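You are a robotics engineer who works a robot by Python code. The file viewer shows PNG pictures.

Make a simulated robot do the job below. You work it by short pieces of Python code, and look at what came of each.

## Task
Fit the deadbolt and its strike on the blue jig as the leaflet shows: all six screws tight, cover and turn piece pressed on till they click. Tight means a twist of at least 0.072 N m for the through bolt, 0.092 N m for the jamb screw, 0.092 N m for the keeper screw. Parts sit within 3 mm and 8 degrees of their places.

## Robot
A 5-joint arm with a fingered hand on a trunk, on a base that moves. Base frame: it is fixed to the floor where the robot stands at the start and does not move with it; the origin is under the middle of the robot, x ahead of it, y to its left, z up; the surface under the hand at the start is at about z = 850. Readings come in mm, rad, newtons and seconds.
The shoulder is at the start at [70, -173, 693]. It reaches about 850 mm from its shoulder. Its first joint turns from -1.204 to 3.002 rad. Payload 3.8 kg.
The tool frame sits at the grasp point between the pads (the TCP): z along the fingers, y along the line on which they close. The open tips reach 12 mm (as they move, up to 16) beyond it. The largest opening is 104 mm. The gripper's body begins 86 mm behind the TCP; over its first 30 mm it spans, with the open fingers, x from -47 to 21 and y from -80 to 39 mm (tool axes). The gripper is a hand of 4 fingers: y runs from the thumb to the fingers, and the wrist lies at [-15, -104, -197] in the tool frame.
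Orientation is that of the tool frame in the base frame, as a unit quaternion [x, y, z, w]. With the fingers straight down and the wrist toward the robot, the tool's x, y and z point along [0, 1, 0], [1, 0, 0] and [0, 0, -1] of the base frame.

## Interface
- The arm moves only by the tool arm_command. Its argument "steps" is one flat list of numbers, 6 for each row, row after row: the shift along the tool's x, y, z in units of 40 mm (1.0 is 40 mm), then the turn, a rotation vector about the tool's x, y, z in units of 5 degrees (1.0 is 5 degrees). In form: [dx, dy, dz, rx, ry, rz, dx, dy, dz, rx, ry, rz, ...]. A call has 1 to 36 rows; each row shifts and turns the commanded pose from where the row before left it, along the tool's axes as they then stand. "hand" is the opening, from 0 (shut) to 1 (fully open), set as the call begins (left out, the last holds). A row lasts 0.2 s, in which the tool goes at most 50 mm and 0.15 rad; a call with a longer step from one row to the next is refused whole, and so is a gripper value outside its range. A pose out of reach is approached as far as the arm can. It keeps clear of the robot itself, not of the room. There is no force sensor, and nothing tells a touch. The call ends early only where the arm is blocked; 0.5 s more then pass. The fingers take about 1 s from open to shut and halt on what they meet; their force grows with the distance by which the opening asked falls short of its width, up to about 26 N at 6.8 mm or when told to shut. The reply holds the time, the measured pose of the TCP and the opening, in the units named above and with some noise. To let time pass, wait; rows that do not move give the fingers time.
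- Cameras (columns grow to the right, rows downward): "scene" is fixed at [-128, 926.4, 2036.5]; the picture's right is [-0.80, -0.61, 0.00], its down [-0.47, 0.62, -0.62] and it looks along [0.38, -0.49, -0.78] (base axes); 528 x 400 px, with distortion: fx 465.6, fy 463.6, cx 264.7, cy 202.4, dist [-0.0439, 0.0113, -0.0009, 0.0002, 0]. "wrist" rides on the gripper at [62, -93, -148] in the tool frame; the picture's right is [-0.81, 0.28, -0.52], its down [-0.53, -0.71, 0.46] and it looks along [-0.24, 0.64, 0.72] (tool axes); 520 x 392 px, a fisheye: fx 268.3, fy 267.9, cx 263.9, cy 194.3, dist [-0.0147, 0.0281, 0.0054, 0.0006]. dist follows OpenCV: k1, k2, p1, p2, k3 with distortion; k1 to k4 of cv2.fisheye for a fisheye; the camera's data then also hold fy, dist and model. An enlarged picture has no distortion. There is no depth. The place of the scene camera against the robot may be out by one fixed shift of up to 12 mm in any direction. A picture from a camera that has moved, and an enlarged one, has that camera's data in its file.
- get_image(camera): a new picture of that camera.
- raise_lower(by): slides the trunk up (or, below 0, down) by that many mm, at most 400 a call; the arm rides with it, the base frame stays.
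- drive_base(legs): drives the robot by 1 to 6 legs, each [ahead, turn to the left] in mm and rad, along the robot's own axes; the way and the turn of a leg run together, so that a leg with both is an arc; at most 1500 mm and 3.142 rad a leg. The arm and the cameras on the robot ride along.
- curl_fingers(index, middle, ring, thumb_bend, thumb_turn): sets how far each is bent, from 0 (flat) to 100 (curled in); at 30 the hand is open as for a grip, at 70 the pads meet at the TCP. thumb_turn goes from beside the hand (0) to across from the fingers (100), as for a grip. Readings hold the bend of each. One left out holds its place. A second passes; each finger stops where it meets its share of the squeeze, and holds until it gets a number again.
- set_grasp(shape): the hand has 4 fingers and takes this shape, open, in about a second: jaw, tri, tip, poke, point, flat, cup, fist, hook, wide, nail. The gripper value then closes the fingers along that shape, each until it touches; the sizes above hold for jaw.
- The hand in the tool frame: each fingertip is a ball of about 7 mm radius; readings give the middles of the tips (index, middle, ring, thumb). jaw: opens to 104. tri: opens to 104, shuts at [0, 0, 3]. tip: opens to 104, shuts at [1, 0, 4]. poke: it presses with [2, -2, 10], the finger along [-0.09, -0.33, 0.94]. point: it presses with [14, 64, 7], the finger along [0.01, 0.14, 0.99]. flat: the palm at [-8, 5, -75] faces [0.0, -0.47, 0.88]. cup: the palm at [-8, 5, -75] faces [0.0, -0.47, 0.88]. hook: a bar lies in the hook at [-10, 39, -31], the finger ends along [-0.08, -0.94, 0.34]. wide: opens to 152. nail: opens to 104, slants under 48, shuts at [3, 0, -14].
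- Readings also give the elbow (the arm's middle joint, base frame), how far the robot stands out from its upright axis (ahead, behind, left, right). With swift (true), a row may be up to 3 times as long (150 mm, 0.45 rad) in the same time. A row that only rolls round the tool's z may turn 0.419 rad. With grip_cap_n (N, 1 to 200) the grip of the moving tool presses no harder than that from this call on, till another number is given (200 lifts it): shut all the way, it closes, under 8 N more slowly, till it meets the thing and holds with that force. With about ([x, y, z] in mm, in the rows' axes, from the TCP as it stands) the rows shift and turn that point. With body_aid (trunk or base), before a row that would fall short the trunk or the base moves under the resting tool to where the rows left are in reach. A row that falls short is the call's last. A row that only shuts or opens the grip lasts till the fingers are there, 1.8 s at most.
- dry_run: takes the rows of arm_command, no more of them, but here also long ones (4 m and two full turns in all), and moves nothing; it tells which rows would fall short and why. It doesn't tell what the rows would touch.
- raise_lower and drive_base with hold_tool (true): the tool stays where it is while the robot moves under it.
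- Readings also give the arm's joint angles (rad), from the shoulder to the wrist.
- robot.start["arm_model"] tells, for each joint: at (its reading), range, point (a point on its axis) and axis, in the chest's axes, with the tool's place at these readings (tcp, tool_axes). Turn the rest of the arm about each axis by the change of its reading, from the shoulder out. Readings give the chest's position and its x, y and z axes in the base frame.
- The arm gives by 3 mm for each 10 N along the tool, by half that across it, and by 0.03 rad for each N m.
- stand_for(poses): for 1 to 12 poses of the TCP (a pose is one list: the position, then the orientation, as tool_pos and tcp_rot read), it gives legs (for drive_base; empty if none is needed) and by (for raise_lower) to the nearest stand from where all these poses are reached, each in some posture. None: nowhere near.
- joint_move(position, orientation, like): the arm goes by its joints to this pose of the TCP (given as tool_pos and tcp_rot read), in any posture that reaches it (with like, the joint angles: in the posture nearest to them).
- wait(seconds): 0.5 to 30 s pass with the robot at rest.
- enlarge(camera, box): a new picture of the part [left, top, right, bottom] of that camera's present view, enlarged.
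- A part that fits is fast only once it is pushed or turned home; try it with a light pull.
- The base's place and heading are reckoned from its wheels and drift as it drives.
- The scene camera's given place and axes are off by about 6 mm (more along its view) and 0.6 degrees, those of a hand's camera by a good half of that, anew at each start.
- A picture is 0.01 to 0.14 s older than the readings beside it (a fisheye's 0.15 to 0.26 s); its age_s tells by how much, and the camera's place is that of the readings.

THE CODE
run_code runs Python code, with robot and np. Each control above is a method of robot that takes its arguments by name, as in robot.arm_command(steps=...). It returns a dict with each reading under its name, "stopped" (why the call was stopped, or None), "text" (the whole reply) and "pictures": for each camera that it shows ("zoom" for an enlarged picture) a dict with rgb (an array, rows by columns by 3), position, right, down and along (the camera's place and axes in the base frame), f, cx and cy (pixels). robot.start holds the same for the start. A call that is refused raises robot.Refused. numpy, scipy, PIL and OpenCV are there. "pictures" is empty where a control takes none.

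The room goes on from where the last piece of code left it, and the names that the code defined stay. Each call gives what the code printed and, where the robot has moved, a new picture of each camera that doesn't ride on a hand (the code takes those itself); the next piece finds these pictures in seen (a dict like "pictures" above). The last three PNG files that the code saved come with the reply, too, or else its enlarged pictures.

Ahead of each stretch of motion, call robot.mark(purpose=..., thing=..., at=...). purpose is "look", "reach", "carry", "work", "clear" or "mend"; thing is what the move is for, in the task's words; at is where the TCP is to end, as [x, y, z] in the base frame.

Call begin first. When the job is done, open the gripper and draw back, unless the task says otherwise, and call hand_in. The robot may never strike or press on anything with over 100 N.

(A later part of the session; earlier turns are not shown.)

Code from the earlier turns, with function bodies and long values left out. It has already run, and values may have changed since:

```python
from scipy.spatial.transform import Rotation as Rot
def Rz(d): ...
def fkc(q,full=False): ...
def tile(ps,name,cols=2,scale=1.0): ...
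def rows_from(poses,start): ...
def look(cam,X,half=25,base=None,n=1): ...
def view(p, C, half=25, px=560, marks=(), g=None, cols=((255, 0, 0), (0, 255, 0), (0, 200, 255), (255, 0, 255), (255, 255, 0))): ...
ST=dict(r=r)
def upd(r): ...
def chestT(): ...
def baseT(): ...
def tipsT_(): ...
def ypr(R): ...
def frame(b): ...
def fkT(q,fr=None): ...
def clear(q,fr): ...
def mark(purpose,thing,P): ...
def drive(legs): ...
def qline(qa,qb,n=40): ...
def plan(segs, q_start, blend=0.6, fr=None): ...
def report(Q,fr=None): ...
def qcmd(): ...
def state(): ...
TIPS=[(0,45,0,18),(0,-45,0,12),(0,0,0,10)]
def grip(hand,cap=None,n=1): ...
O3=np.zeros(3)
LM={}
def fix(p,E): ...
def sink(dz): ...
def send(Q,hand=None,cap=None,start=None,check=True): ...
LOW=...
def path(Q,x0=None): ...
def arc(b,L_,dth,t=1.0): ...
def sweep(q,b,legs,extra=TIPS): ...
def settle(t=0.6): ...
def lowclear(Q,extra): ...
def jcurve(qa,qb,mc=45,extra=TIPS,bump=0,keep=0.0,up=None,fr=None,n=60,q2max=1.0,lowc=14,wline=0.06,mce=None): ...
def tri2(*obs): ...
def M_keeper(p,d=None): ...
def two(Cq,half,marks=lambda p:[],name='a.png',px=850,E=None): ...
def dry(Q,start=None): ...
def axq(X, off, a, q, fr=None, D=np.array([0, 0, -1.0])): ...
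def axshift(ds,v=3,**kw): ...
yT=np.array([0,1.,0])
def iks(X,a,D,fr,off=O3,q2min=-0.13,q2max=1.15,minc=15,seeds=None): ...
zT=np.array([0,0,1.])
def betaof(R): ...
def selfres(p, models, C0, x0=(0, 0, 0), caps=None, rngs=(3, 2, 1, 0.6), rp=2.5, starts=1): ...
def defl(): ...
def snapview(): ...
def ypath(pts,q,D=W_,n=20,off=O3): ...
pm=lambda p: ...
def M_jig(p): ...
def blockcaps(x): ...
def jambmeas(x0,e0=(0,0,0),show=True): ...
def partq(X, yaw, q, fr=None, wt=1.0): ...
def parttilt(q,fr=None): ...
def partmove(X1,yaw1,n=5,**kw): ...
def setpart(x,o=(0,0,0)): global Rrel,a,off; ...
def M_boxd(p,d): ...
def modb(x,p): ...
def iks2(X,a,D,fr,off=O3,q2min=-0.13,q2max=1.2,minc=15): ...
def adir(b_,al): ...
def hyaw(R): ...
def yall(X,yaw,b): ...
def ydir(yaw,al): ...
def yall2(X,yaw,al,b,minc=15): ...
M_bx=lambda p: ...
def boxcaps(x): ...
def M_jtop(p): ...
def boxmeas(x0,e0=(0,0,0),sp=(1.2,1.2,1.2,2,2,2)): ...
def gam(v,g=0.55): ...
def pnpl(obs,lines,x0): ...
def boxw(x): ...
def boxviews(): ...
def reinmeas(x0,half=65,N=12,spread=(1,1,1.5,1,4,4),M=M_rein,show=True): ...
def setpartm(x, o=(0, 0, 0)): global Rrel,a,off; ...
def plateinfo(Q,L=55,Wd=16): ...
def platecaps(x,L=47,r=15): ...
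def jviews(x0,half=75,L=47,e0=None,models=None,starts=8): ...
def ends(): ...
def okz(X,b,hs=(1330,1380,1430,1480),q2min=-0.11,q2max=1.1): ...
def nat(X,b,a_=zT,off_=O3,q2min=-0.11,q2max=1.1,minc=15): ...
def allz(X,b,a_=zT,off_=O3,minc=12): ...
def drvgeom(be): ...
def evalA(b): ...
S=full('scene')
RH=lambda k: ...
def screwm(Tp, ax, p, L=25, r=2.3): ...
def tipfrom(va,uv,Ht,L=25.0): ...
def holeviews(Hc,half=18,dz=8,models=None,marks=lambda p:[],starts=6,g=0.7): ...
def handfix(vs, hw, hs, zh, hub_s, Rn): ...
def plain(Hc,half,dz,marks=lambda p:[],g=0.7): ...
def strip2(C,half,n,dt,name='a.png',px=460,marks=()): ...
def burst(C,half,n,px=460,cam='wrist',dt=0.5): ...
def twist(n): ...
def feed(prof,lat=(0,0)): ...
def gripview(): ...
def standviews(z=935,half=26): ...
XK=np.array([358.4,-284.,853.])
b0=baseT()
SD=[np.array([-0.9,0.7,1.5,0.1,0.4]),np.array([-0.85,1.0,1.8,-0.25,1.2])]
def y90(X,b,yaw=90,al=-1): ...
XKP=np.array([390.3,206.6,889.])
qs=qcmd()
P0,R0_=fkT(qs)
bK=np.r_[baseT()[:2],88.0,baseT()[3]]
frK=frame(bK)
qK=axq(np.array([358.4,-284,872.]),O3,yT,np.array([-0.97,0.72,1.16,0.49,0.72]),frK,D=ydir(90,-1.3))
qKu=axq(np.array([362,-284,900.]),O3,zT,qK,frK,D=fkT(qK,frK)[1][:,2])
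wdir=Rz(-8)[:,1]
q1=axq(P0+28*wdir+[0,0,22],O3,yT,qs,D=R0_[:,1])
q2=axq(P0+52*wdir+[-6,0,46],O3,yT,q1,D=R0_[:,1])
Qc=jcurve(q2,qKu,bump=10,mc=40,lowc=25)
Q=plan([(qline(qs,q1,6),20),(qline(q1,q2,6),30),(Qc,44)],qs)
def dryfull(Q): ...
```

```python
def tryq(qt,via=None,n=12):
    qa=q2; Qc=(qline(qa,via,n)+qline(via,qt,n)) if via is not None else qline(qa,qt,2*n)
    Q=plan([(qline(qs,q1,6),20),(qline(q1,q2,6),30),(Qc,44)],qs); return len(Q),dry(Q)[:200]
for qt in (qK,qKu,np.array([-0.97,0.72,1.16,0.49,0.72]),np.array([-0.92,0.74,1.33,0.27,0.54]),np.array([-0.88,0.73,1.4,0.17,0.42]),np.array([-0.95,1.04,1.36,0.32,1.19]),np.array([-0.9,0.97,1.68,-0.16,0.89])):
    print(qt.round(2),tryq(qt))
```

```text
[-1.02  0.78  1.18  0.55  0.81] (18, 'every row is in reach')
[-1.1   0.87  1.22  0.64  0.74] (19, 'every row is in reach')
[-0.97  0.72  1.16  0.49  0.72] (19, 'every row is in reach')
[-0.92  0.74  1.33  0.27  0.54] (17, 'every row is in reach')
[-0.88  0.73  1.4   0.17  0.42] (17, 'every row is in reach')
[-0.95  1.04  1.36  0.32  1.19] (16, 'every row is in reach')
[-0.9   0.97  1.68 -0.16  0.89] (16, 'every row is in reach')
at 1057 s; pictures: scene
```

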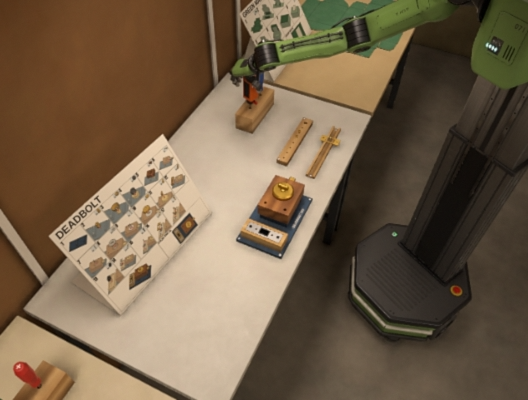

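```python
qKu=axq(np.array([360,-284,893.]),O3,zT,qK,frK,D=fkT(qK,frK)[1][:,2]); print(qKu.round(2))
for wl,qm in ((0.02,0.82),(0.035,0.85),(0.05,0.88)):
    Qc=jcurve(q2,qKu,bump=0,mc=45,lowc=25,wline=wl,q2max=qm); Q=plan([(qline(qs,q1,6),20),(qline(q1,q2,6),30),(Qc,44)],qs)
    print(wl,len(Q),min(clear(q_,chestT()) for q_ in Q[3:]),min(lowclear([q_],TIPS) for q_ in Q),dry(Q)[:60])
    if dry(Q).startswith('every'): QG=Q
path(QG)
```

```text
[-1.08  0.85  1.22  0.61  0.76]
0.02 25 (44, 'drv') 17.8 would fall short: row 17, 19, 21 (row 17: the arm can't take
0.035 25 (44, 'drv') 17.9 would fall short: row 17, 19, 20, 21 (row 17: the arm can't 
0.05 23 (43, 'drv') 20.3 would fall short: row 17, 18, 19, 20, 21, 22 (row 17: the ar
Traceback (most recent call last):
  File "code615", line 6, in <module>
    path(QG)
         ^^
NameError: name 'QG' is not defined
at 1057 s; pictures: scene
```

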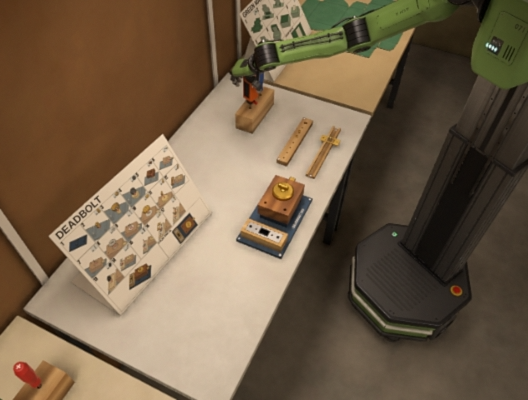

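```python
print(Q[14:].round(2))
for qt in ([-1.04,1.01,1.68,-0.18,0.61],[-1.08,0.99,1.57,0.04,0.65],[-1.1,0.95,1.45,0.27,0.68],[-1.1,0.91,1.34,0.46,0.71],[-1.04,1.01,1.68,-0.18,0.9],[-1.0,0.9,1.5,0.1,0.7],[-1.0,0.85,1.35,0.35,0.75]):
    print(qt,tryq(np.array(qt)))
Qc=qline(q2,qKu,40); Q=plan([(qline(qs,q1,6),20),(qline(q1,q2,6),30),(Qc,44)],qs); path(Q); print([clear(q_,chestT()) for q_ in Q])
```

```text
[[-0.68  0.9   1.68 -0.34  0.5 ]
 [-0.77  0.9   1.64 -0.14  0.52]
 [-0.85  0.9   1.59  0.05  0.55]
 [-0.92  0.9   1.52  0.22  0.59]
 [-0.98  0.89  1.44  0.36  0.63]
 [-1.03  0.88  1.36  0.48  0.68]
 [-1.06  0.86  1.29  0.56  0.72]
 [-1.07  0.85  1.24  0.6   0.75]
 [-1.08  0.85  1.22  0.61  0.76]]
[-1.04, 1.01, 1.68, -0.18, 0.61] (17, 'every row is in reach')
[-1.08, 0.99, 1.57, 0.04, 0.65] (18, 'every row is in reach')
[-1.1, 0.95, 1.45, 0.27, 0.68] (18, 'every row is in reach')
[-1.1, 0.91, 1.34, 0.46, 0.71] (18, 'every row is in reach')
[-1.04, 1.01, 1.68, -0.18, 0.9] (16, 'every row is in reach')
[-1.0, 0.9, 1.5, 0.1, 0.7] (17, 'every row is in reach')
[-1.0, 0.85, 1.35, 0.35, 0.75] (17, 'every row is in reach')
[[ 662.  -230.5 1036.6   -4.1   -1.4  -20.7    0.8]
 [ 663.8 -215.  1049.2   -4.1   -1.3  -19.5    0.8]
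 [ 663.5 -198.1 1064.6   -4.    -1.2  -18.3    0.8]
 [ 663.6 -196.3 1058.4   -1.5    0.9  -18.2    0.8]
 [ 662.7 -214.  1024.1    4.4    5.1  -18.8    0.8]
 [ 655.3 -235.8  987.5   11.6    9.2  -18.6    0.8]
 [ 640.8 -258.5  954.4   19.1   12.4  -17.5    0.8]
 [ 619.4 -282.2  925.3   26.8   14.5  -15.6    0.8]
 [ 592.  -306.8  901.1   34.3   15.4  -13.2    0.8]
 [ 560.3 -331.7  882.7   41.3   15.1  -10.5    0.8]
 [ 525.9 -356.6  869.9   47.6   13.8   -7.9    0.8]
 [ 489.9 -381.4  862.7   53.2   11.7   -5.3    0.8]
 [ 453.1 -406.   860.7   58.2    8.8   -3.     0.8]
 [ 416.1 -430.4  863.5   62.6    5.5   -0.8    0.8]
 [ 380.  -453.9  870.9   66.3    1.7    1.2    0.8]
 [ 349.6 -473.7  880.6   69.2   -1.8    2.7    0.8]
 [ 328.9 -487.1  889.2   70.9   -4.3    3.7    0.8]
 [ 321.  -492.2  892.9   71.6   -5.3    4.1    0.8]]
[(12, 'drv'), (30, 'drv'), (52, 'drv'), (49, 'drv'), (15, 'drv'), (-15, 'drv'), (-34, 'drv'), (-21, 'drv'), (8, 'tab'), (43, 'tab'), (64, 'table'), (59, 'table2'), (41, 'table2'), (40, 'table2'), (47, 'table2'), (57, 'table2'), (65, 'table2'), (69, 'table2')]
at 1057 s; pictures: scene
```

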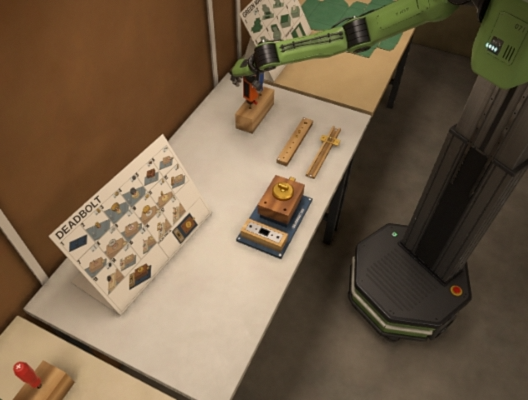

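```python
Qc=jcurve(q2,qKu,bump=0,mc=45,lowc=25,wline=0.035,q2max=0.85)
for v in (44,36,30):
    Q=plan([(qline(qs,q1,6),20),(qline(q1,q2,6),30),(Qc[:30],44),(Qc[30:],v)],qs); print(v,len(Q),abs(np.diff(Q,axis=0)).max(0).round(2),dry(Q)[:150])
```

```text
44 25 [0.09 0.01 0.09 0.22 0.06] would fall short: row 17, 19, 20, 21 (row 17: the arm can't take that pose from this posture; short by 46.0 mm and 0.07 rad; another posture of the ar
36 26 [0.08 0.01 0.08 0.22 0.05] would fall short: row 17, 19, 21, 23 (row 17: the arm can't take that pose from this posture; short by 38.0 mm and 0.052 rad; another posture of the a
30 28 [0.08 0.01 0.07 0.22 0.05] every row is in reach
at 1057 s; pictures: scene
```

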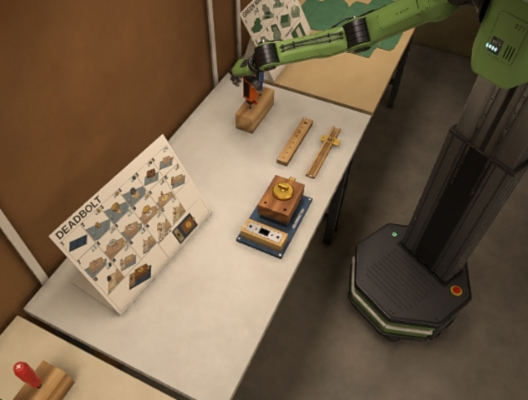

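```python
def sv(q):
    P,R=fkc(q); J=[]
    for e in np.eye(5):
        P2,R2=fkc(q+1e-4*e); J.append(np.r_[(P2-P)/1e-4,Rot.from_matrix(R2@R.T).as_rotvec()/1e-4*200])
    return np.linalg.svd(np.array(J).T,compute_uv=False)[-1].round(1)
print([(round(float(q[3]),2),float(sv(q))) for q in Q[::2]])
for q in (qK,qKu,np.array([-0.95,1.04,1.36,0.32,1.19]),np.array([-0.87,1.03,1.78,-0.21,1.24]),np.array([0.5,0,1.0,-0.9,0.05])): print(q.round(2),sv(q))
Qc=jcurve(q2,qKu,bump=12,mc=45,lowc=32,wline=0.035,q2max=0.85)
Q=plan([(qline(qs,q1,6),20),(qline(q1,q2,6),30),(Qc[:27],44),(Qc[27:],25)],qs); print(len(Q),dry(Q)[:150]); path(Q[12:])
```

```text
[(-1.32, 79.9), (-1.39, 82.8), (-1.31, 87.6), (-1.1, 90.3), (-0.85, 92.3), (-0.55, 98.5), (-0.18, 92.5), (0.24, 79.1), (0.52, 76.9), (0.71, 77.9), (0.83, 79.5), (0.88, 80.9), (0.81, 82.3), (0.65, 83.9)]
[-1.02  0.78  1.18  0.55  0.81] 79.6
[-1.08  0.85  1.22  0.61  0.76] 84.2
[-0.95  1.04  1.36  0.32  1.19] 86.8
[-0.87  1.03  1.78 -0.21  1.24] 92.8
[ 0.5   0.    1.   -0.9   0.05] 92.8
32 every row is in reach
[[ 620.2 -190.1  986.8   61.    32.     0.1    0.9]
 [ 602.2 -207.2  969.4   68.    32.     5.     0.9]
 [ 584.1 -228.2  955.5   73.3   31.     9.1    0.9]
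 [ 569.3 -247.8  946.2   76.8   29.8   11.9    0.9]
 [ 555.4 -267.3  939.2   79.3   28.4   14.     0.9]
 [ 541.7 -287.4  933.6   81.3   26.8   15.7    0.9]
 [ 527.9 -307.7  929.2   82.9   25.1   17.     0.9]
 [ 514.  -328.1  925.8   84.    23.3   18.     0.9]
 [ 499.9 -348.4  923.1   84.7   21.4   18.6    0.9]
 [ 485.4 -368.6  920.9   85.1   19.3   18.9    0.9]
 [ 470.4 -388.4  918.9   85.1   17.1   18.8    0.9]
 [ 454.8 -407.6  916.9   84.7   14.7   18.3    0.9]
 [ 438.2 -426.1  914.5   83.9   12.2   17.3    0.9]
 [ 420.5 -443.3  911.4   82.7    9.3   15.9    0.9]
 [ 401.9 -458.4  907.7   81.     6.4   14.     0.9]
 [ 383.3 -470.5  903.7   79.     3.5   11.8    0.9]
 [ 364.8 -479.6  899.7   76.9    0.7    9.5    0.9]
 [ 346.2 -486.2  896.2   74.6   -1.9    7.2    0.9]
 [ 328.8 -490.7  893.7   72.5   -4.3    5.     0.8]
 [ 321.  -492.2  892.9   71.6   -5.3    4.1    0.8]]
at 1057 s; pictures: scene
```

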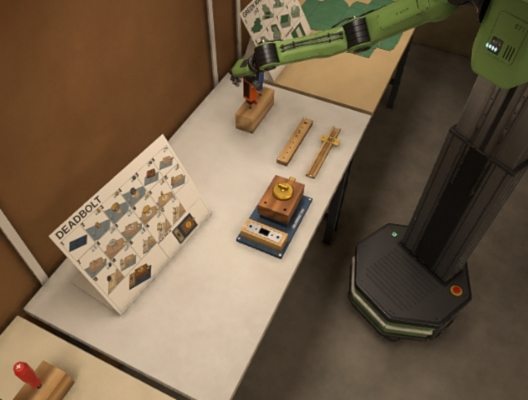

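```python
Qc=jcurve(q2,qKu,bump=10,mc=45,lowc=28,wline=0.06,q2max=0.92)
for v in (28,24,20):
    Q=plan([(qline(qs,q1,6),20),(qline(q1,q2,6),30),(Qc[:33],44),(Qc[33:],v)],qs); t_=dry(Q); print(v,len(Q),t_[:120])
    if t_.startswith('every'): break
print(np.array([np.r_[fkT(q)[0],ypr(fkT(q)[1]),q] for q in Q]).round(2)); print(min(clear(q_,chestT()) for q_ in Q[3:]),min(lowclear([q_],TIPS) for q_ in Q))
```

```text
28 27 every row is in reach
[[ 661.98 -230.91 1036.29   -4.12   -1.43  -20.72    0.34    0.77    1.06   -1.32    0.78]
 [ 663.78 -216.02 1048.29   -4.12   -1.35  -19.58    0.38    0.76    1.07   -1.35    0.77]
 [ 663.61 -199.03 1064.02   -4.11   -1.26  -18.38    0.41    0.75    1.09   -1.39    0.76]
 [ 654.25 -187.79 1072.06   -1.83   -1.16  -19.1     0.41    0.74    1.15   -1.43    0.73]
 [ 635.25 -188.09 1067.06    3.4    -0.63  -22.36    0.35    0.74    1.24   -1.47    0.66]
 [ 613.32 -197.21 1058.29    9.5     0.73  -26.33    0.26    0.74    1.34   -1.49    0.59]
 [ 591.57 -212.63 1048.85   15.64    2.85  -30.08    0.15    0.74    1.45   -1.51    0.54]
 [ 569.99 -232.41 1039.04   21.96    5.59  -33.31    0.03    0.76    1.55   -1.51    0.49]
 [ 548.22 -254.53 1028.92   28.64    8.78  -35.77   -0.1     0.78    1.65   -1.49    0.46]
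 [ 525.85 -277.39 1018.06   35.82   12.22  -37.23   -0.23    0.81    1.74   -1.45    0.43]
 [ 502.33 -299.87 1005.71   43.52   15.58  -37.52   -0.38    0.84    1.82   -1.38    0.42]
 [ 477.89 -320.73  991.52   51.28   18.31  -36.63   -0.52    0.88    1.88   -1.29    0.43]
 [ 456.02 -337.43  977.77   57.66   19.8   -35.07   -0.64    0.9     1.91   -1.19    0.44]
 [ 437.56 -350.74  964.95   62.5    20.25  -33.25   -0.73    0.92    1.92   -1.08    0.45]
 [ 419.58 -363.48  951.68   66.61   19.88  -31.13   -0.81    0.94    1.92   -0.97    0.47]
 [ 402.12 -376.16  938.2    69.98   18.71  -28.73   -0.88    0.95    1.9    -0.84    0.49]
 [ 385.92 -388.81  925.32   72.52   16.83  -26.11   -0.95    0.95    1.87   -0.7     0.52]
 [ 371.88 -401.15  913.88   74.22   14.46  -23.36   -1.      0.96    1.83   -0.56    0.54]
 [ 360.27 -413.06  904.38   75.19   11.85  -20.51   -1.04    0.95    1.78   -0.42    0.57]
 [ 350.89 -424.64  896.85   75.59    9.13  -17.55   -1.06    0.95    1.71   -0.27    0.6 ]
 [ 343.45 -435.97  891.29   75.56    6.43  -14.45   -1.08    0.94    1.65   -0.13    0.63]
 [ 337.62 -447.11  887.67   75.2     3.82  -11.2    -1.1     0.92    1.57    0.01    0.65]
 [ 332.91 -458.14  885.99   74.58    1.34   -7.78   -1.1     0.91    1.49    0.16    0.68]
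 [ 329.   -469.02  886.19   73.77   -0.96   -4.21   -1.1     0.89    1.41    0.3     0.71]
 [ 325.51 -479.56  888.15   72.84   -3.02   -0.56   -1.09    0.87    1.33    0.44    0.73]
 [ 322.37 -488.54  891.24   71.96   -4.63    2.69   -1.08    0.85    1.25    0.56    0.75]
 [ 320.98 -492.22  892.88   71.59   -5.26    4.05   -1.08    0.85    1.22    0.61    0.76]]
(43, 'drv') 24.0
at 1057 s; pictures: scene
```

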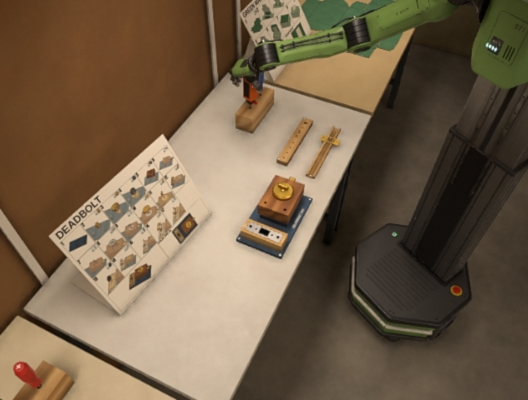

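```python
qm=np.array([-0.62,0.88,1.88,-1.12,0.50]); print(fkT(qm)[0],fkT(qm,frK)[0],ypr(fkT(qm,frK)[1]))
Qc=jcurve(q2,qm,bump=4,mc=45,lowc=28,wline=0.06,q2max=0.92); Q=plan([(qline(qs,q1,6),20),(qline(q1,q2,6),30),(Qc,44)],qs); report(Q); print(min(clear(q_,chestT()) for q_ in Q[3:]))
sweep(qm,baseT().copy(),[(0,26.4)])
send(Q[:3]) if False else None
mark('reach','keeper',[358.4,-284,853]); send(Q); r=upd(robot.set_grasp(shape='nail')); drive([(0,88.0-baseT()[2])]); qs=qcmd(); state()
```

```text
[ 456.333 -325.998  966.558] [407.399 -74.949 966.684] [ 80.838  30.388 -20.662]
rows 14 clear (12, 'drv') end [ 456.3 -326.   966.6] [ 54.47  18.04 -32.01] [-0.62  0.88  1.88 -1.12  0.5 ]
(55, 'drv')
sweep (147, 'table') low 20 end [-103.9 -305.2   88.  1480.2]
t 1060.5 tool [ 457.24 -326.34  966.84] ypr [ 54.43  18.07 -32.  ] gap 68.1 base [-103.8  -305.09   61.62 1480.24]
base [-103.658 -305.42    88.143 1480.24 ]
t 1063.6 tool [408.24 -74.95 966.14] ypr [ 81.07  30.48 -20.52] gap 98.7 base [-103.66 -305.42   88.14 1480.24]
at 1064 s; pictures: scene
```

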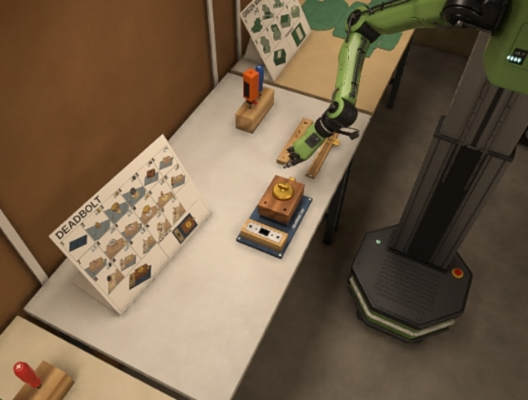

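```python
LOW['rack2']=([338,-340,850.],[376,-85,864]); LOW['keeper']=([323,-299,850.],[394,-269,864]); LOW['rack']=([448,-345,850.],[492,-105,870]); LOW['bs']=([464,-269,850.],[476,-229,883])
KC=np.array([358.39,-284.01,863.75]); ON=np.array([1.2,0.7,-15.])
qK=axq(KC+[0,0,19],ON,yT,qK,D=ydir(90,-1.3)); print(qK.round(2),betaof(fkT(qK)[1]))
EXN3=[(0,30,-14,10),(0,-30,-14,10),(0,48,-25,11),(0,-50,-24,11),(-30,5,-32,11),(-36,28,-72,12)]
Qc=jcurve(qs,qK,extra=EXN3,bump=6,lowc=20,mc=40,q2max=0.9,wline=0.08); Q=plan([(Qc[:45],28),(Qc[45:],18)],qs); t_=dry(Q); print(t_)
print(np.array([np.r_[fkT(q)[0],ypr(fkT(q)[1]),q] for q in Q]).round(2)); print([lowclear([q_],EXN3) for q_ in Q])
```

```text
[-1.01  0.76  1.17  0.54  0.79] 5.735904355600374
every row is in reach
[[ 405.94  -82.78  962.88   81.07   30.34  -21.69   -0.63    0.87    1.88   -1.13    0.49]
 [ 400.24 -104.63  953.86   83.26   30.31  -22.87   -0.68    0.86    1.88   -1.11    0.47]
 [ 393.59 -128.58  942.78   87.38   30.26  -22.5    -0.75    0.87    1.88   -1.04    0.46]
 [ 386.6  -149.47  931.18   91.96   29.55  -20.85   -0.83    0.89    1.87   -0.92    0.47]
 [ 379.5  -167.21  919.87   95.8    27.9   -18.8    -0.9     0.9     1.85   -0.79    0.48]
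 [ 372.71 -183.22  909.26   98.62   25.35  -16.75   -0.96    0.91    1.81   -0.64    0.5 ]
 [ 366.95 -197.88  899.89  100.35   22.14  -14.84   -1.      0.92    1.77   -0.49    0.52]
 [ 362.61 -211.55  891.9   101.09   18.5   -13.01   -1.04    0.91    1.71   -0.34    0.55]
 [ 359.99 -223.25  885.97  101.03   15.    -11.38   -1.06    0.91    1.65   -0.21    0.58]
 [ 358.81 -232.11  882.02  100.54   12.14  -10.05   -1.06    0.9     1.6    -0.1     0.61]
 [ 358.36 -239.97  878.91   99.75    9.49   -8.76   -1.07    0.88    1.55   -0.01    0.63]
 [ 358.35 -247.53  876.31   98.7     6.88   -7.4    -1.07    0.87    1.49    0.08    0.65]
 [ 358.61 -254.76  874.15   97.45    4.36   -5.98   -1.06    0.85    1.44    0.17    0.68]
 [ 358.95 -261.69  872.35   96.03    1.95   -4.49   -1.06    0.84    1.38    0.26    0.7 ]
 [ 359.16 -268.37  870.84   94.48   -0.36   -2.94   -1.05    0.82    1.32    0.34    0.73]
 [ 359.11 -274.78  869.49   92.81   -2.54   -1.33   -1.03    0.8     1.26    0.42    0.75]
 [ 358.6  -281.01  868.33   91.07   -4.62    0.34   -1.02    0.78    1.21    0.5     0.78]
 [ 358.08 -284.37  867.69   90.07   -5.73    1.29   -1.01    0.76    1.17    0.54    0.79]]
[35.7, 37.2, 51.4, 56.8, 45.9, 36.5, 28.6, 22.2, 17.8, 15.1, 13.2, 11.7, 10.6, 9.9, 9.3, 8.8, 8.1, 6.9]
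at 1064 s; pictures: scene
```

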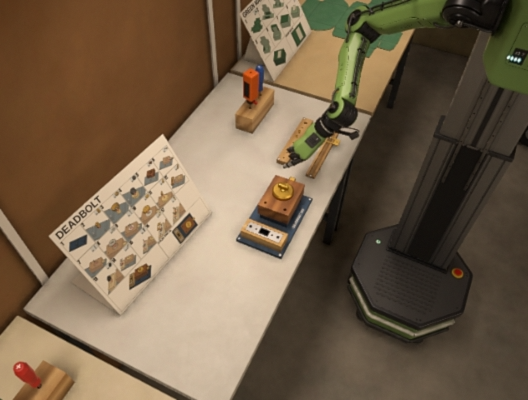

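```python
qK=axq(KC+[0,0,24],ON,yT,qK,D=ydir(90,-1.3)); print(qK.round(2),betaof(fkT(qK)[1]))
Qc=jcurve(qs,qK,extra=EXN3,bump=12,lowc=22,mc=40,q2max=0.92,wline=0.08); Q=plan([(Qc[:45],28),(Qc[45:],18)],qs); print([lowclear([q_],EXN3) for q_ in Q],Q[:,0].min())
send(Q,hand=40/104); settle(0.6); defl()
Cq=KC+[0,0,4]; pw=look('wrist',Cq,75,None,3); ps=look('scene',Cq,75,S,6)
pwf,E=selfres(pw,[LM['keeper']['m']],Cq,(0,0,0),starts=20); ST['E']=E; T=tipsT_()-E[1][:3]; print((T[[0,3]]-KC).round(1))
va,vb=[view(p,Cq,55,950,marks=[LM['keeper']['m'](p)[0],T[[0,3]]]) for p in (pwf,ps)]; tile([va,vb],'a.png',2)
```

```text
[-1.02  0.78  1.18  0.56  0.82] 6.911556239199513
[36.5, 39.9, 54.0, 64.0, 54.1, 44.8, 36.5, 29.6, 24.4, 21.2, 19.0, 17.2, 16.0, 15.1, 14.4, 14.0, 13.6, 12.9, 11.9] -1.0892556369857576
t 1067.8 tool [ 355.84 -286.6   872.54] ypr [89.91 -7.01  1.16] gap 40.9 base [-103.93 -305.26   88.11 1480.24]
cmd [ 357.78 -284.37  872.7 ] defl [-1.89 -2.54 -0.06] tips [[1.1, 27.6, -14.6], [-9.4, -4.0, -47.6], [-24.7, -6.3, -55.2], [0.6, -28.5, -14.6]] [65.0, 93.0, 95.0, 43.0, 100.0]
selfres [-0.5  -3.71  3.19 -0.   -0.   -0.03] score 0.87 n 74
[[ -1.2  28.1  20.8]
 [ -0.9 -28.   19.7]]
at 1068 s; pictures: scene, a.png
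```

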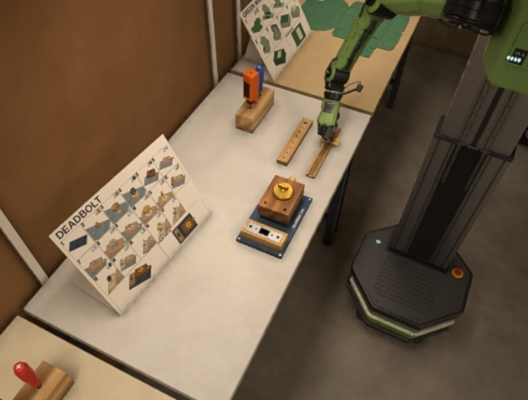

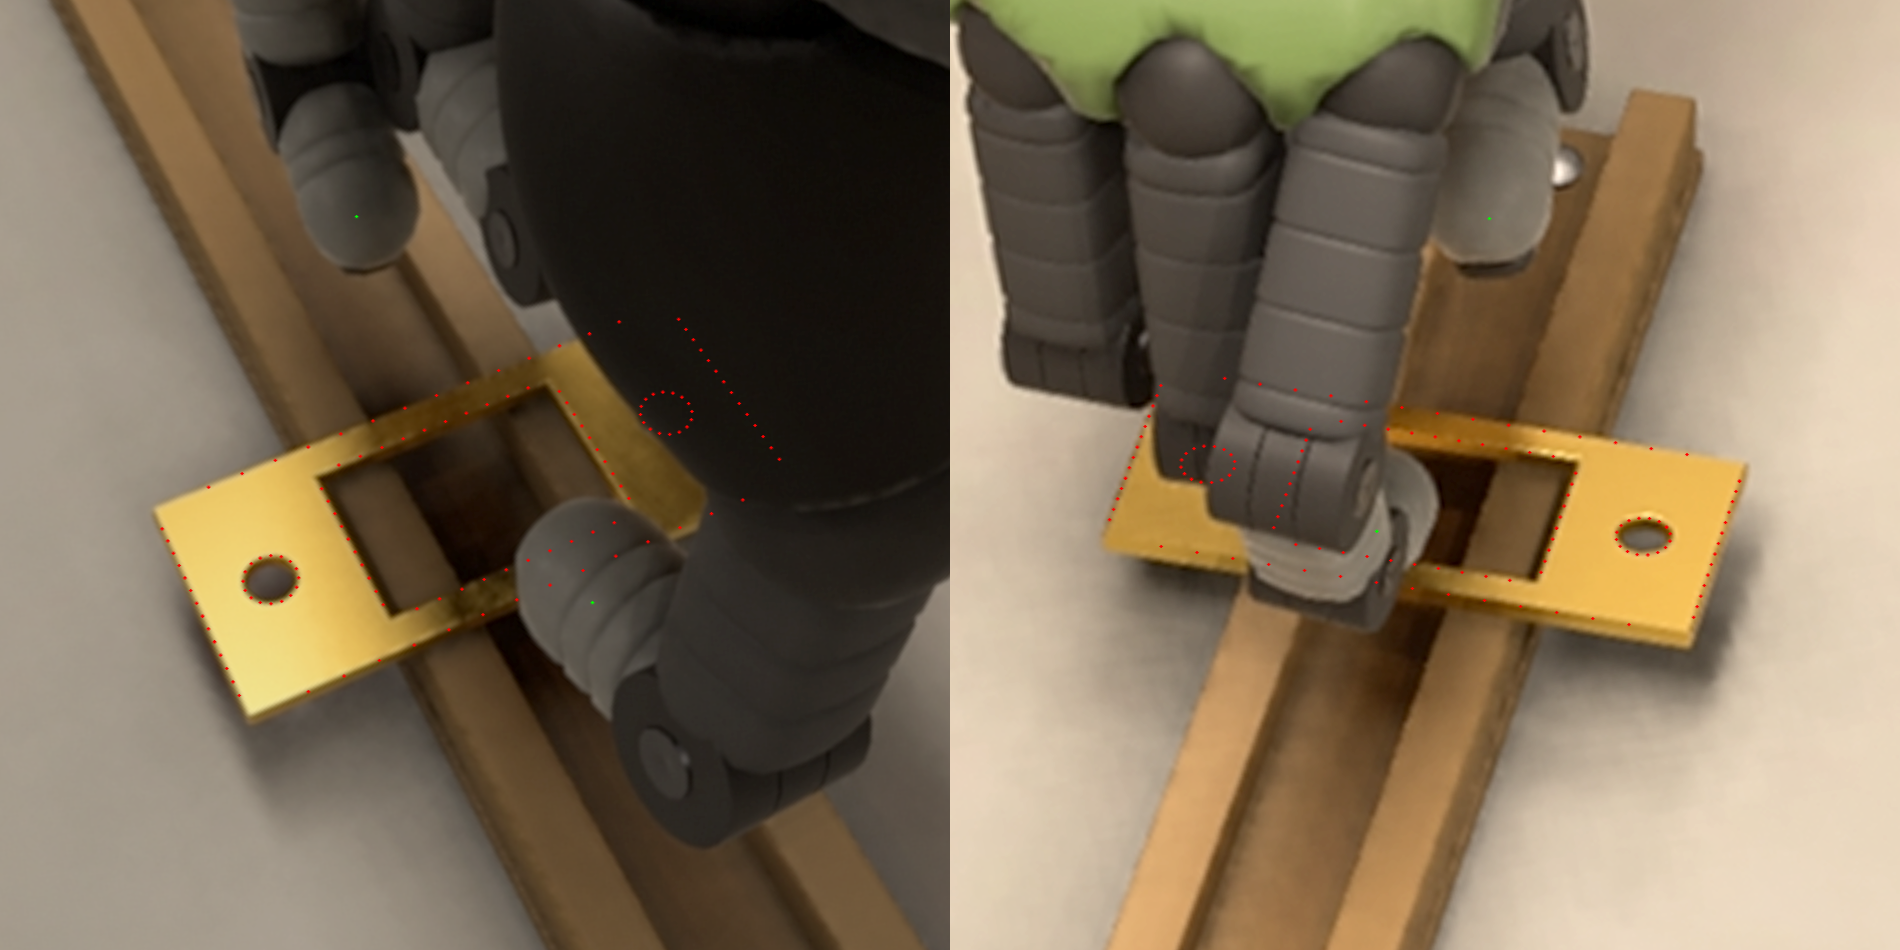

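```python
for nm,ua,ub in (('thumb ball',(583,566),(540,204)),('index ball',(359,205),(428,503)),('thumb IP hub',(665,762),(625,40))):
    X,e=tri2((va,ua),(vb,ub)); print(nm,(X-KC).round(1),np.round(e,2))
print((tipsT_()[[0,3]]-KC).round(1))
pw3=fix(look('wrist',Cq+[0,0,10]+E[1][:3],45,None,3),E)
tile([gam(view(p,KC+[0,s*24,16],14,470),0.7) for s in (1,-1) for p in (pw3,ps)],'b.png',4)
```

```text
thumb ball [ -1.3 -25.9  23.9] [0.22 0.22]
index ball [-1.2 26.9 23.9] [0.05 0.05]
thumb IP hub [ -6.1 -49.4  30.2] [0.03 0.03]
[[ -1.7  24.4  24. ]
 [ -1.4 -31.7  22.9]]
at 1068 s; pictures: b.png
```

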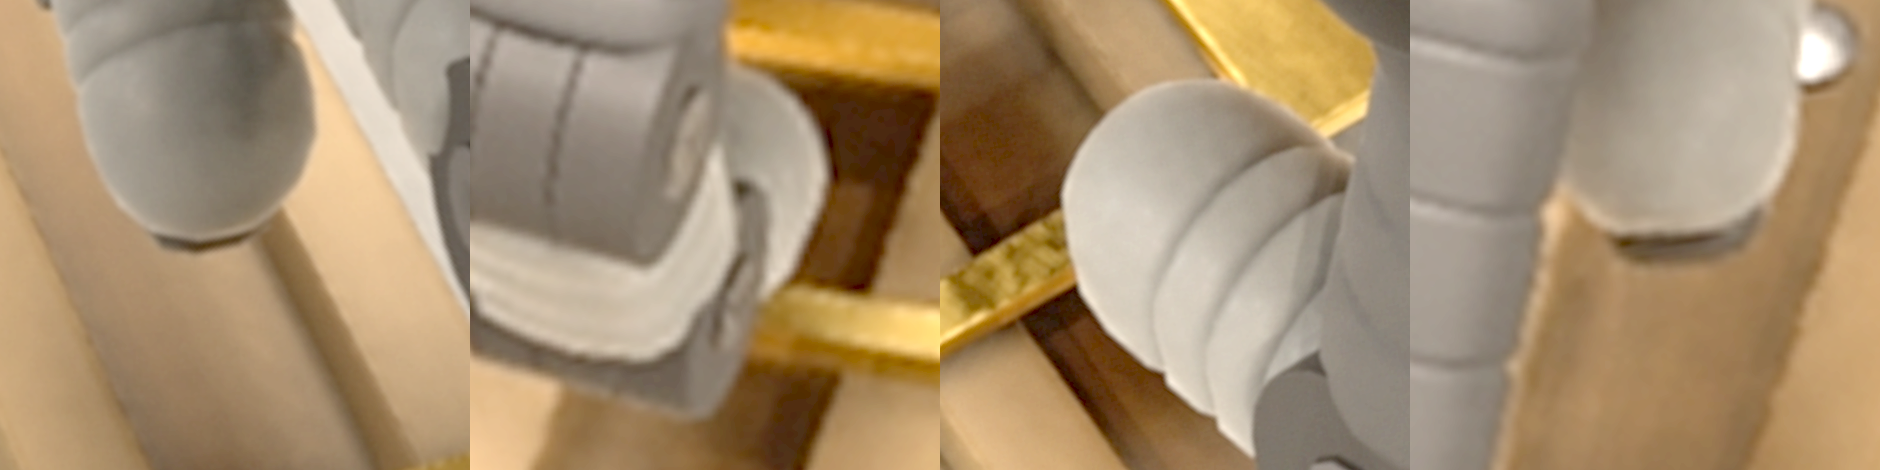

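```python
off=ON.copy(); a=yT.copy()
axshift([[2.5,-0.3,-2.0]],v=1.7); sink(16.5); settle(0.5); defl()
pw=look('wrist',Cq,60,None,3); ps=look('scene',Cq,60,S,8)
pwf,E=selfres(pw,[LM['keeper']['m']],Cq,(-0.3,-2,0.5),starts=8); ST['E']=E
va,vb=[view(p,Cq,40,950,marks=[LM['keeper']['m'](p)[0]]) for p in (pwf,ps)]; tile([va,vb],'a.png',2)
```

```text
t 1069.8 tool [ 360.76 -286.45  870.74] ypr [90.02 -6.41  1.44] gap 40.9 base [-103.8  -305.09   88.11 1480.24]
t 1070.8 tool [ 359.61 -285.61  853.34] ypr [90.01 -6.41  1.43] gap 40.9 base [-103.13 -305.83   88.11 1464.44]
cmd [ 360.45 -284.67  854.2 ] defl [-0.81 -0.75 -0.96] tips [[1.1, 27.6, -14.6], [-9.4, -4.0, -47.6], [-24.7, -6.3, -55.2], [0.6, -28.5, -14.6]] [65.0, 93.0, 95.0, 43.0, 100.0]
selfres [-1.84 -3.44  1.73 -0.    0.   -0.07] score 0.89 n 76
at 1071 s; pictures: scene, a.png
```

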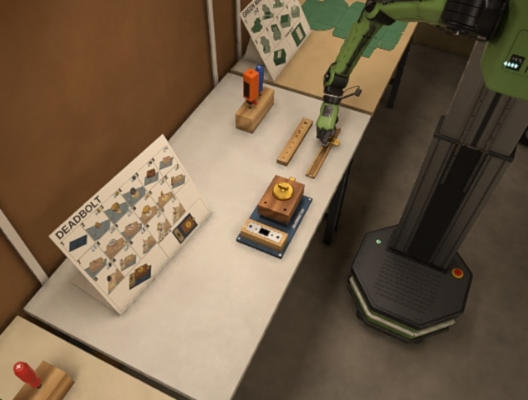

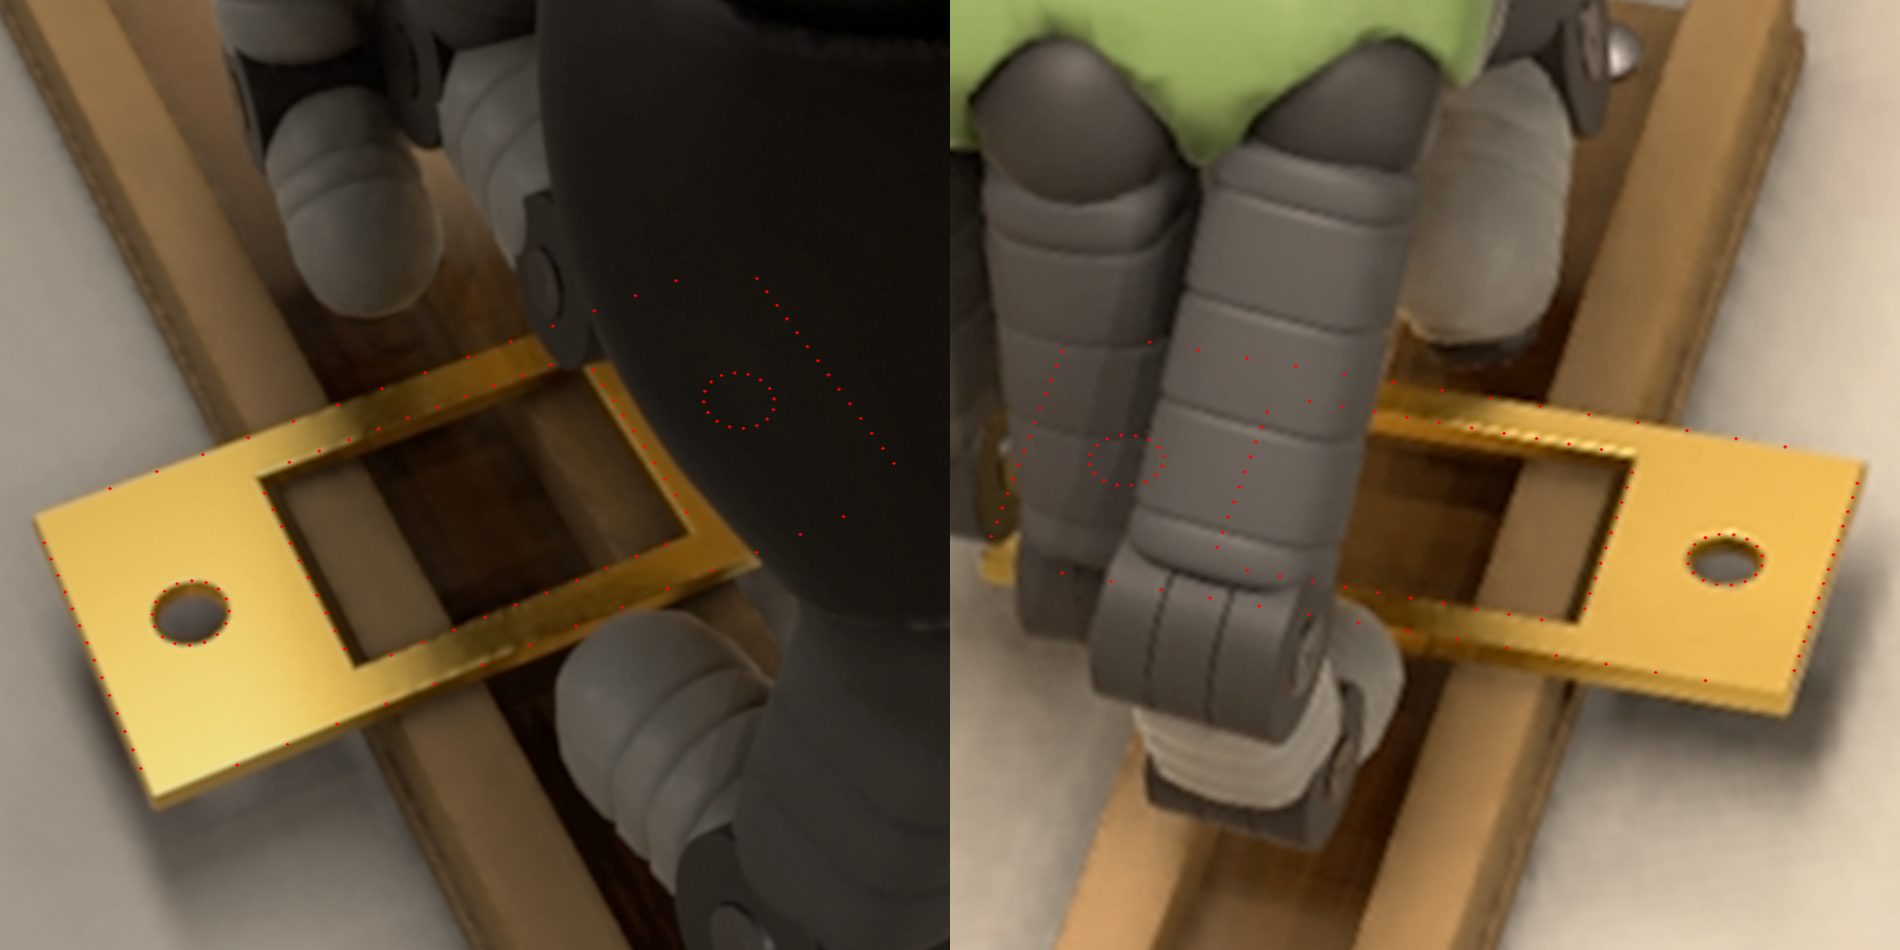

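```python
for nm,ua,ub in (('thumb ball',(650,705),(527,262)),('index ball',(364,238),(371,678)),('thumb IP hub',(738,945),(642,50))):
    X,e=tri2((va,ua),(vb,ub)); print(nm,(X-KC).round(1),np.round(e,2))
print((tipsT_()[[0,3]]-KC).round(1))
```

```text
thumb ball [  2.2 -26.4   4.7] [0.35 0.35]
index ball [ 2.1 27.6  5.3] [0.05 0.05]
thumb IP hub [ -3.  -48.5  10.6] [0.04 0.04]
[[  1.8  25.8   4.8]
 [  2.3 -30.3   3.3]]
at 1071 s; pictures: none, as the robot has not moved
```

```python
axshift([[-0.3,0,-0.7]],v=2); grip(0,cap=5,n=1); settle(0.6); print(ST['r']['fingertips'],ST['r']['finger_gap'])
ft=ST['r']['fingertips']; sep=ft[0][1]-ft[3][1]; print('sep',sep)
va,vb=two(Cq,40,lambda p:[LM['keeper']['m'](p)[0]],px=950)
```

```text
t 1071.7 tool [ 360.11 -284.08  853.94] ypr [89.9  -6.19  1.31] gap 40.9 base [-102.81 -305.79   88.11 1464.44]
t 1073.2 tool [ 359.92 -285.57  853.84] ypr [89.9  -6.1   1.07] gap 24.3 base [-103.36 -305.99   88.11 1464.44]
[[1.3, 18.9, -13.1], [-9.1, -4.0, -51.8], [-24.9, -6.6, -60.0], [2.1, -20.5, -15.9]] [71.0, 96.0, 98.0, 50.0, 100.0]
[[1.3, 18.9, -13.1], [-9.0, -2.1, -56.0], [-25.0, -6.1, -63.1], [2.1, -20.5, -15.9]] 24.2
sep 39.4
at 1074 s; pictures: scene, a.png
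```

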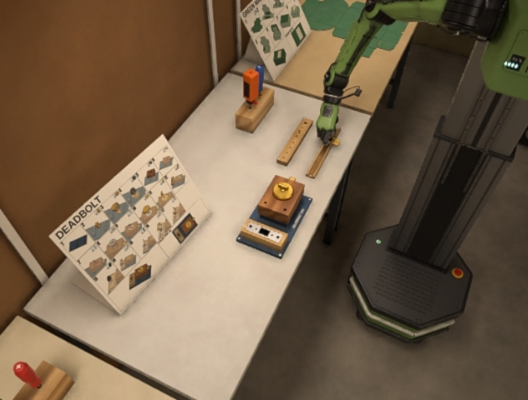

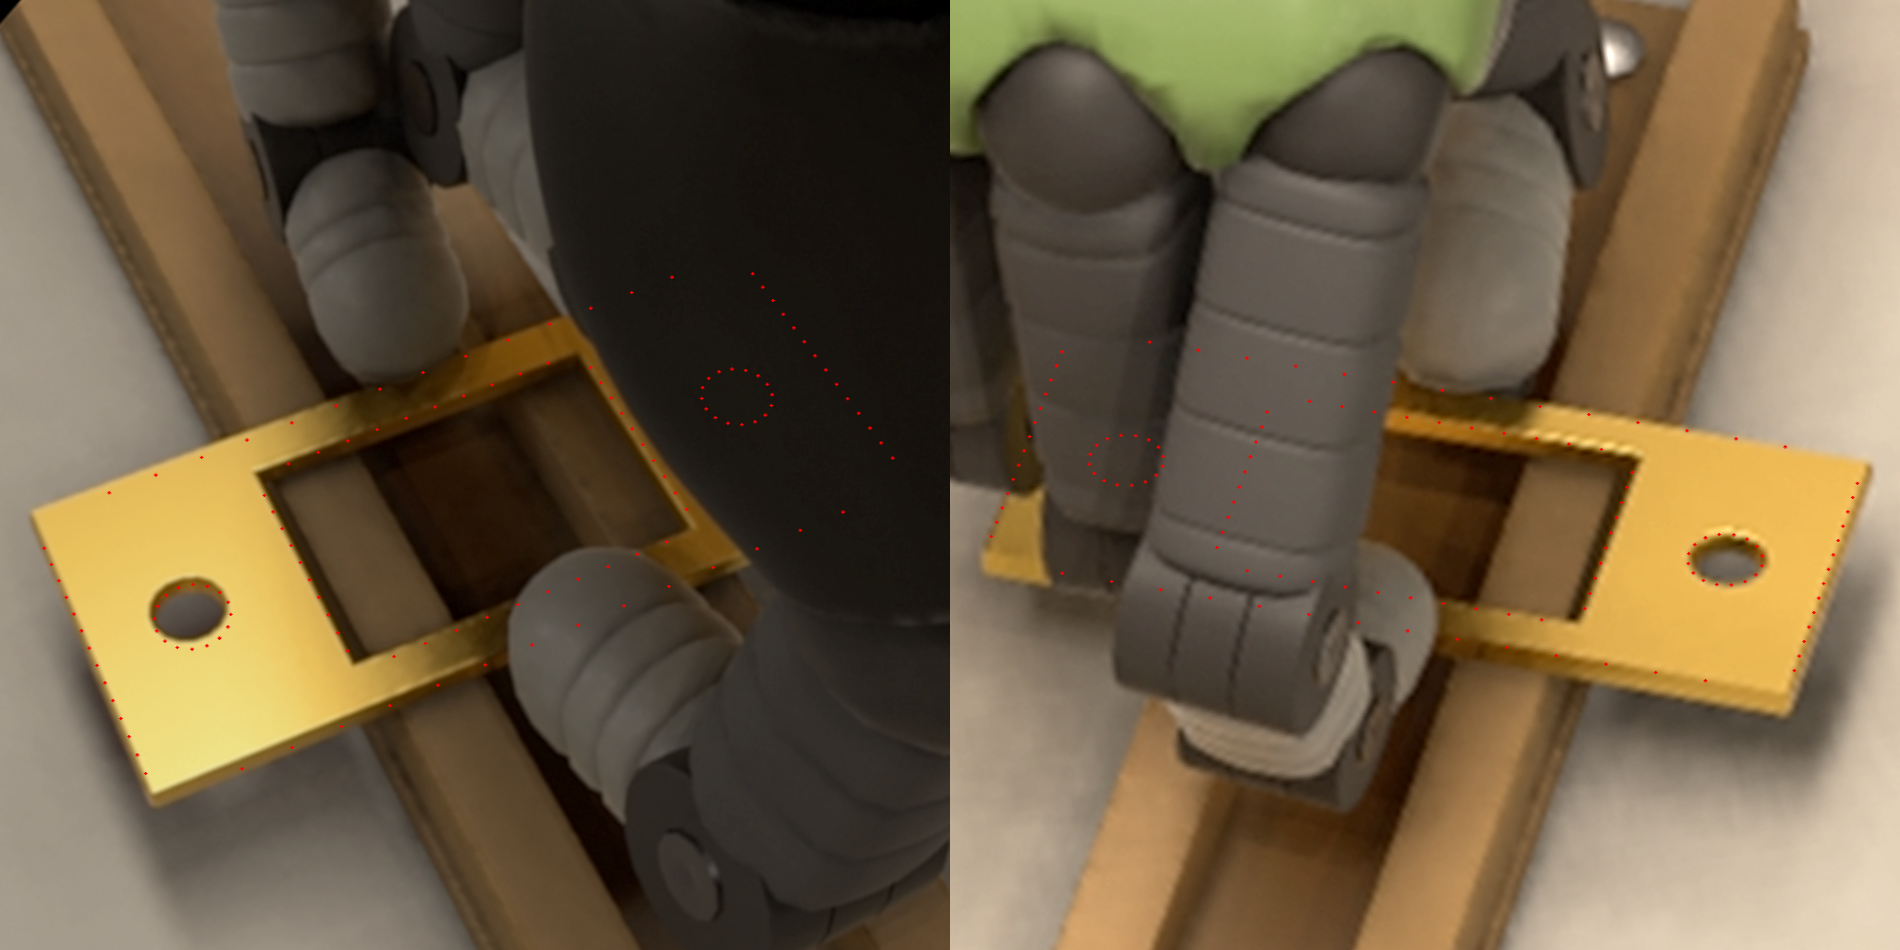

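```python
mark('carry','keeper',[390.3,206.7,900])
sink(-16); settle(0.6); print(ST['r']['fingertips'])
ST['E']=(KC.copy(),np.array([-1.2,-2.0,0.3,0,0,0]))
x,vs=reinmeas([358.3,-284,879.7,0,0,-2],half=45,M=M_keeper,N=14,spread=(1,1,1.5,1,3,4))
```

```text
t 1074.7 tool [ 359.25 -285.85  869.04] ypr [89.9  -6.1   1.07] gap 23.6 base [-103.62 -305.73   88.11 1480.24]
[[1.3, 18.9, -13.1], [-9.3, -2.6, -56.6], [-24.7, -5.4, -63.9], [2.1, -20.5, -15.9]]
  score 0.858 [ 357.19 -283.56  878.58   -2.01   -0.62   -3.04]
  score 0.857 [ 357.19 -283.59  878.55   -2.01   -0.87   -2.99]
  score 0.854 [ 357.17 -283.57  878.53   -1.93   -0.99   -3.01]
pitch 3.1 roll -0.5 tips in plate [[  3.1  18.5   3.8]
 [  4.  -20.9   5.5]]
at 1075 s; pictures: scene, a.png
```

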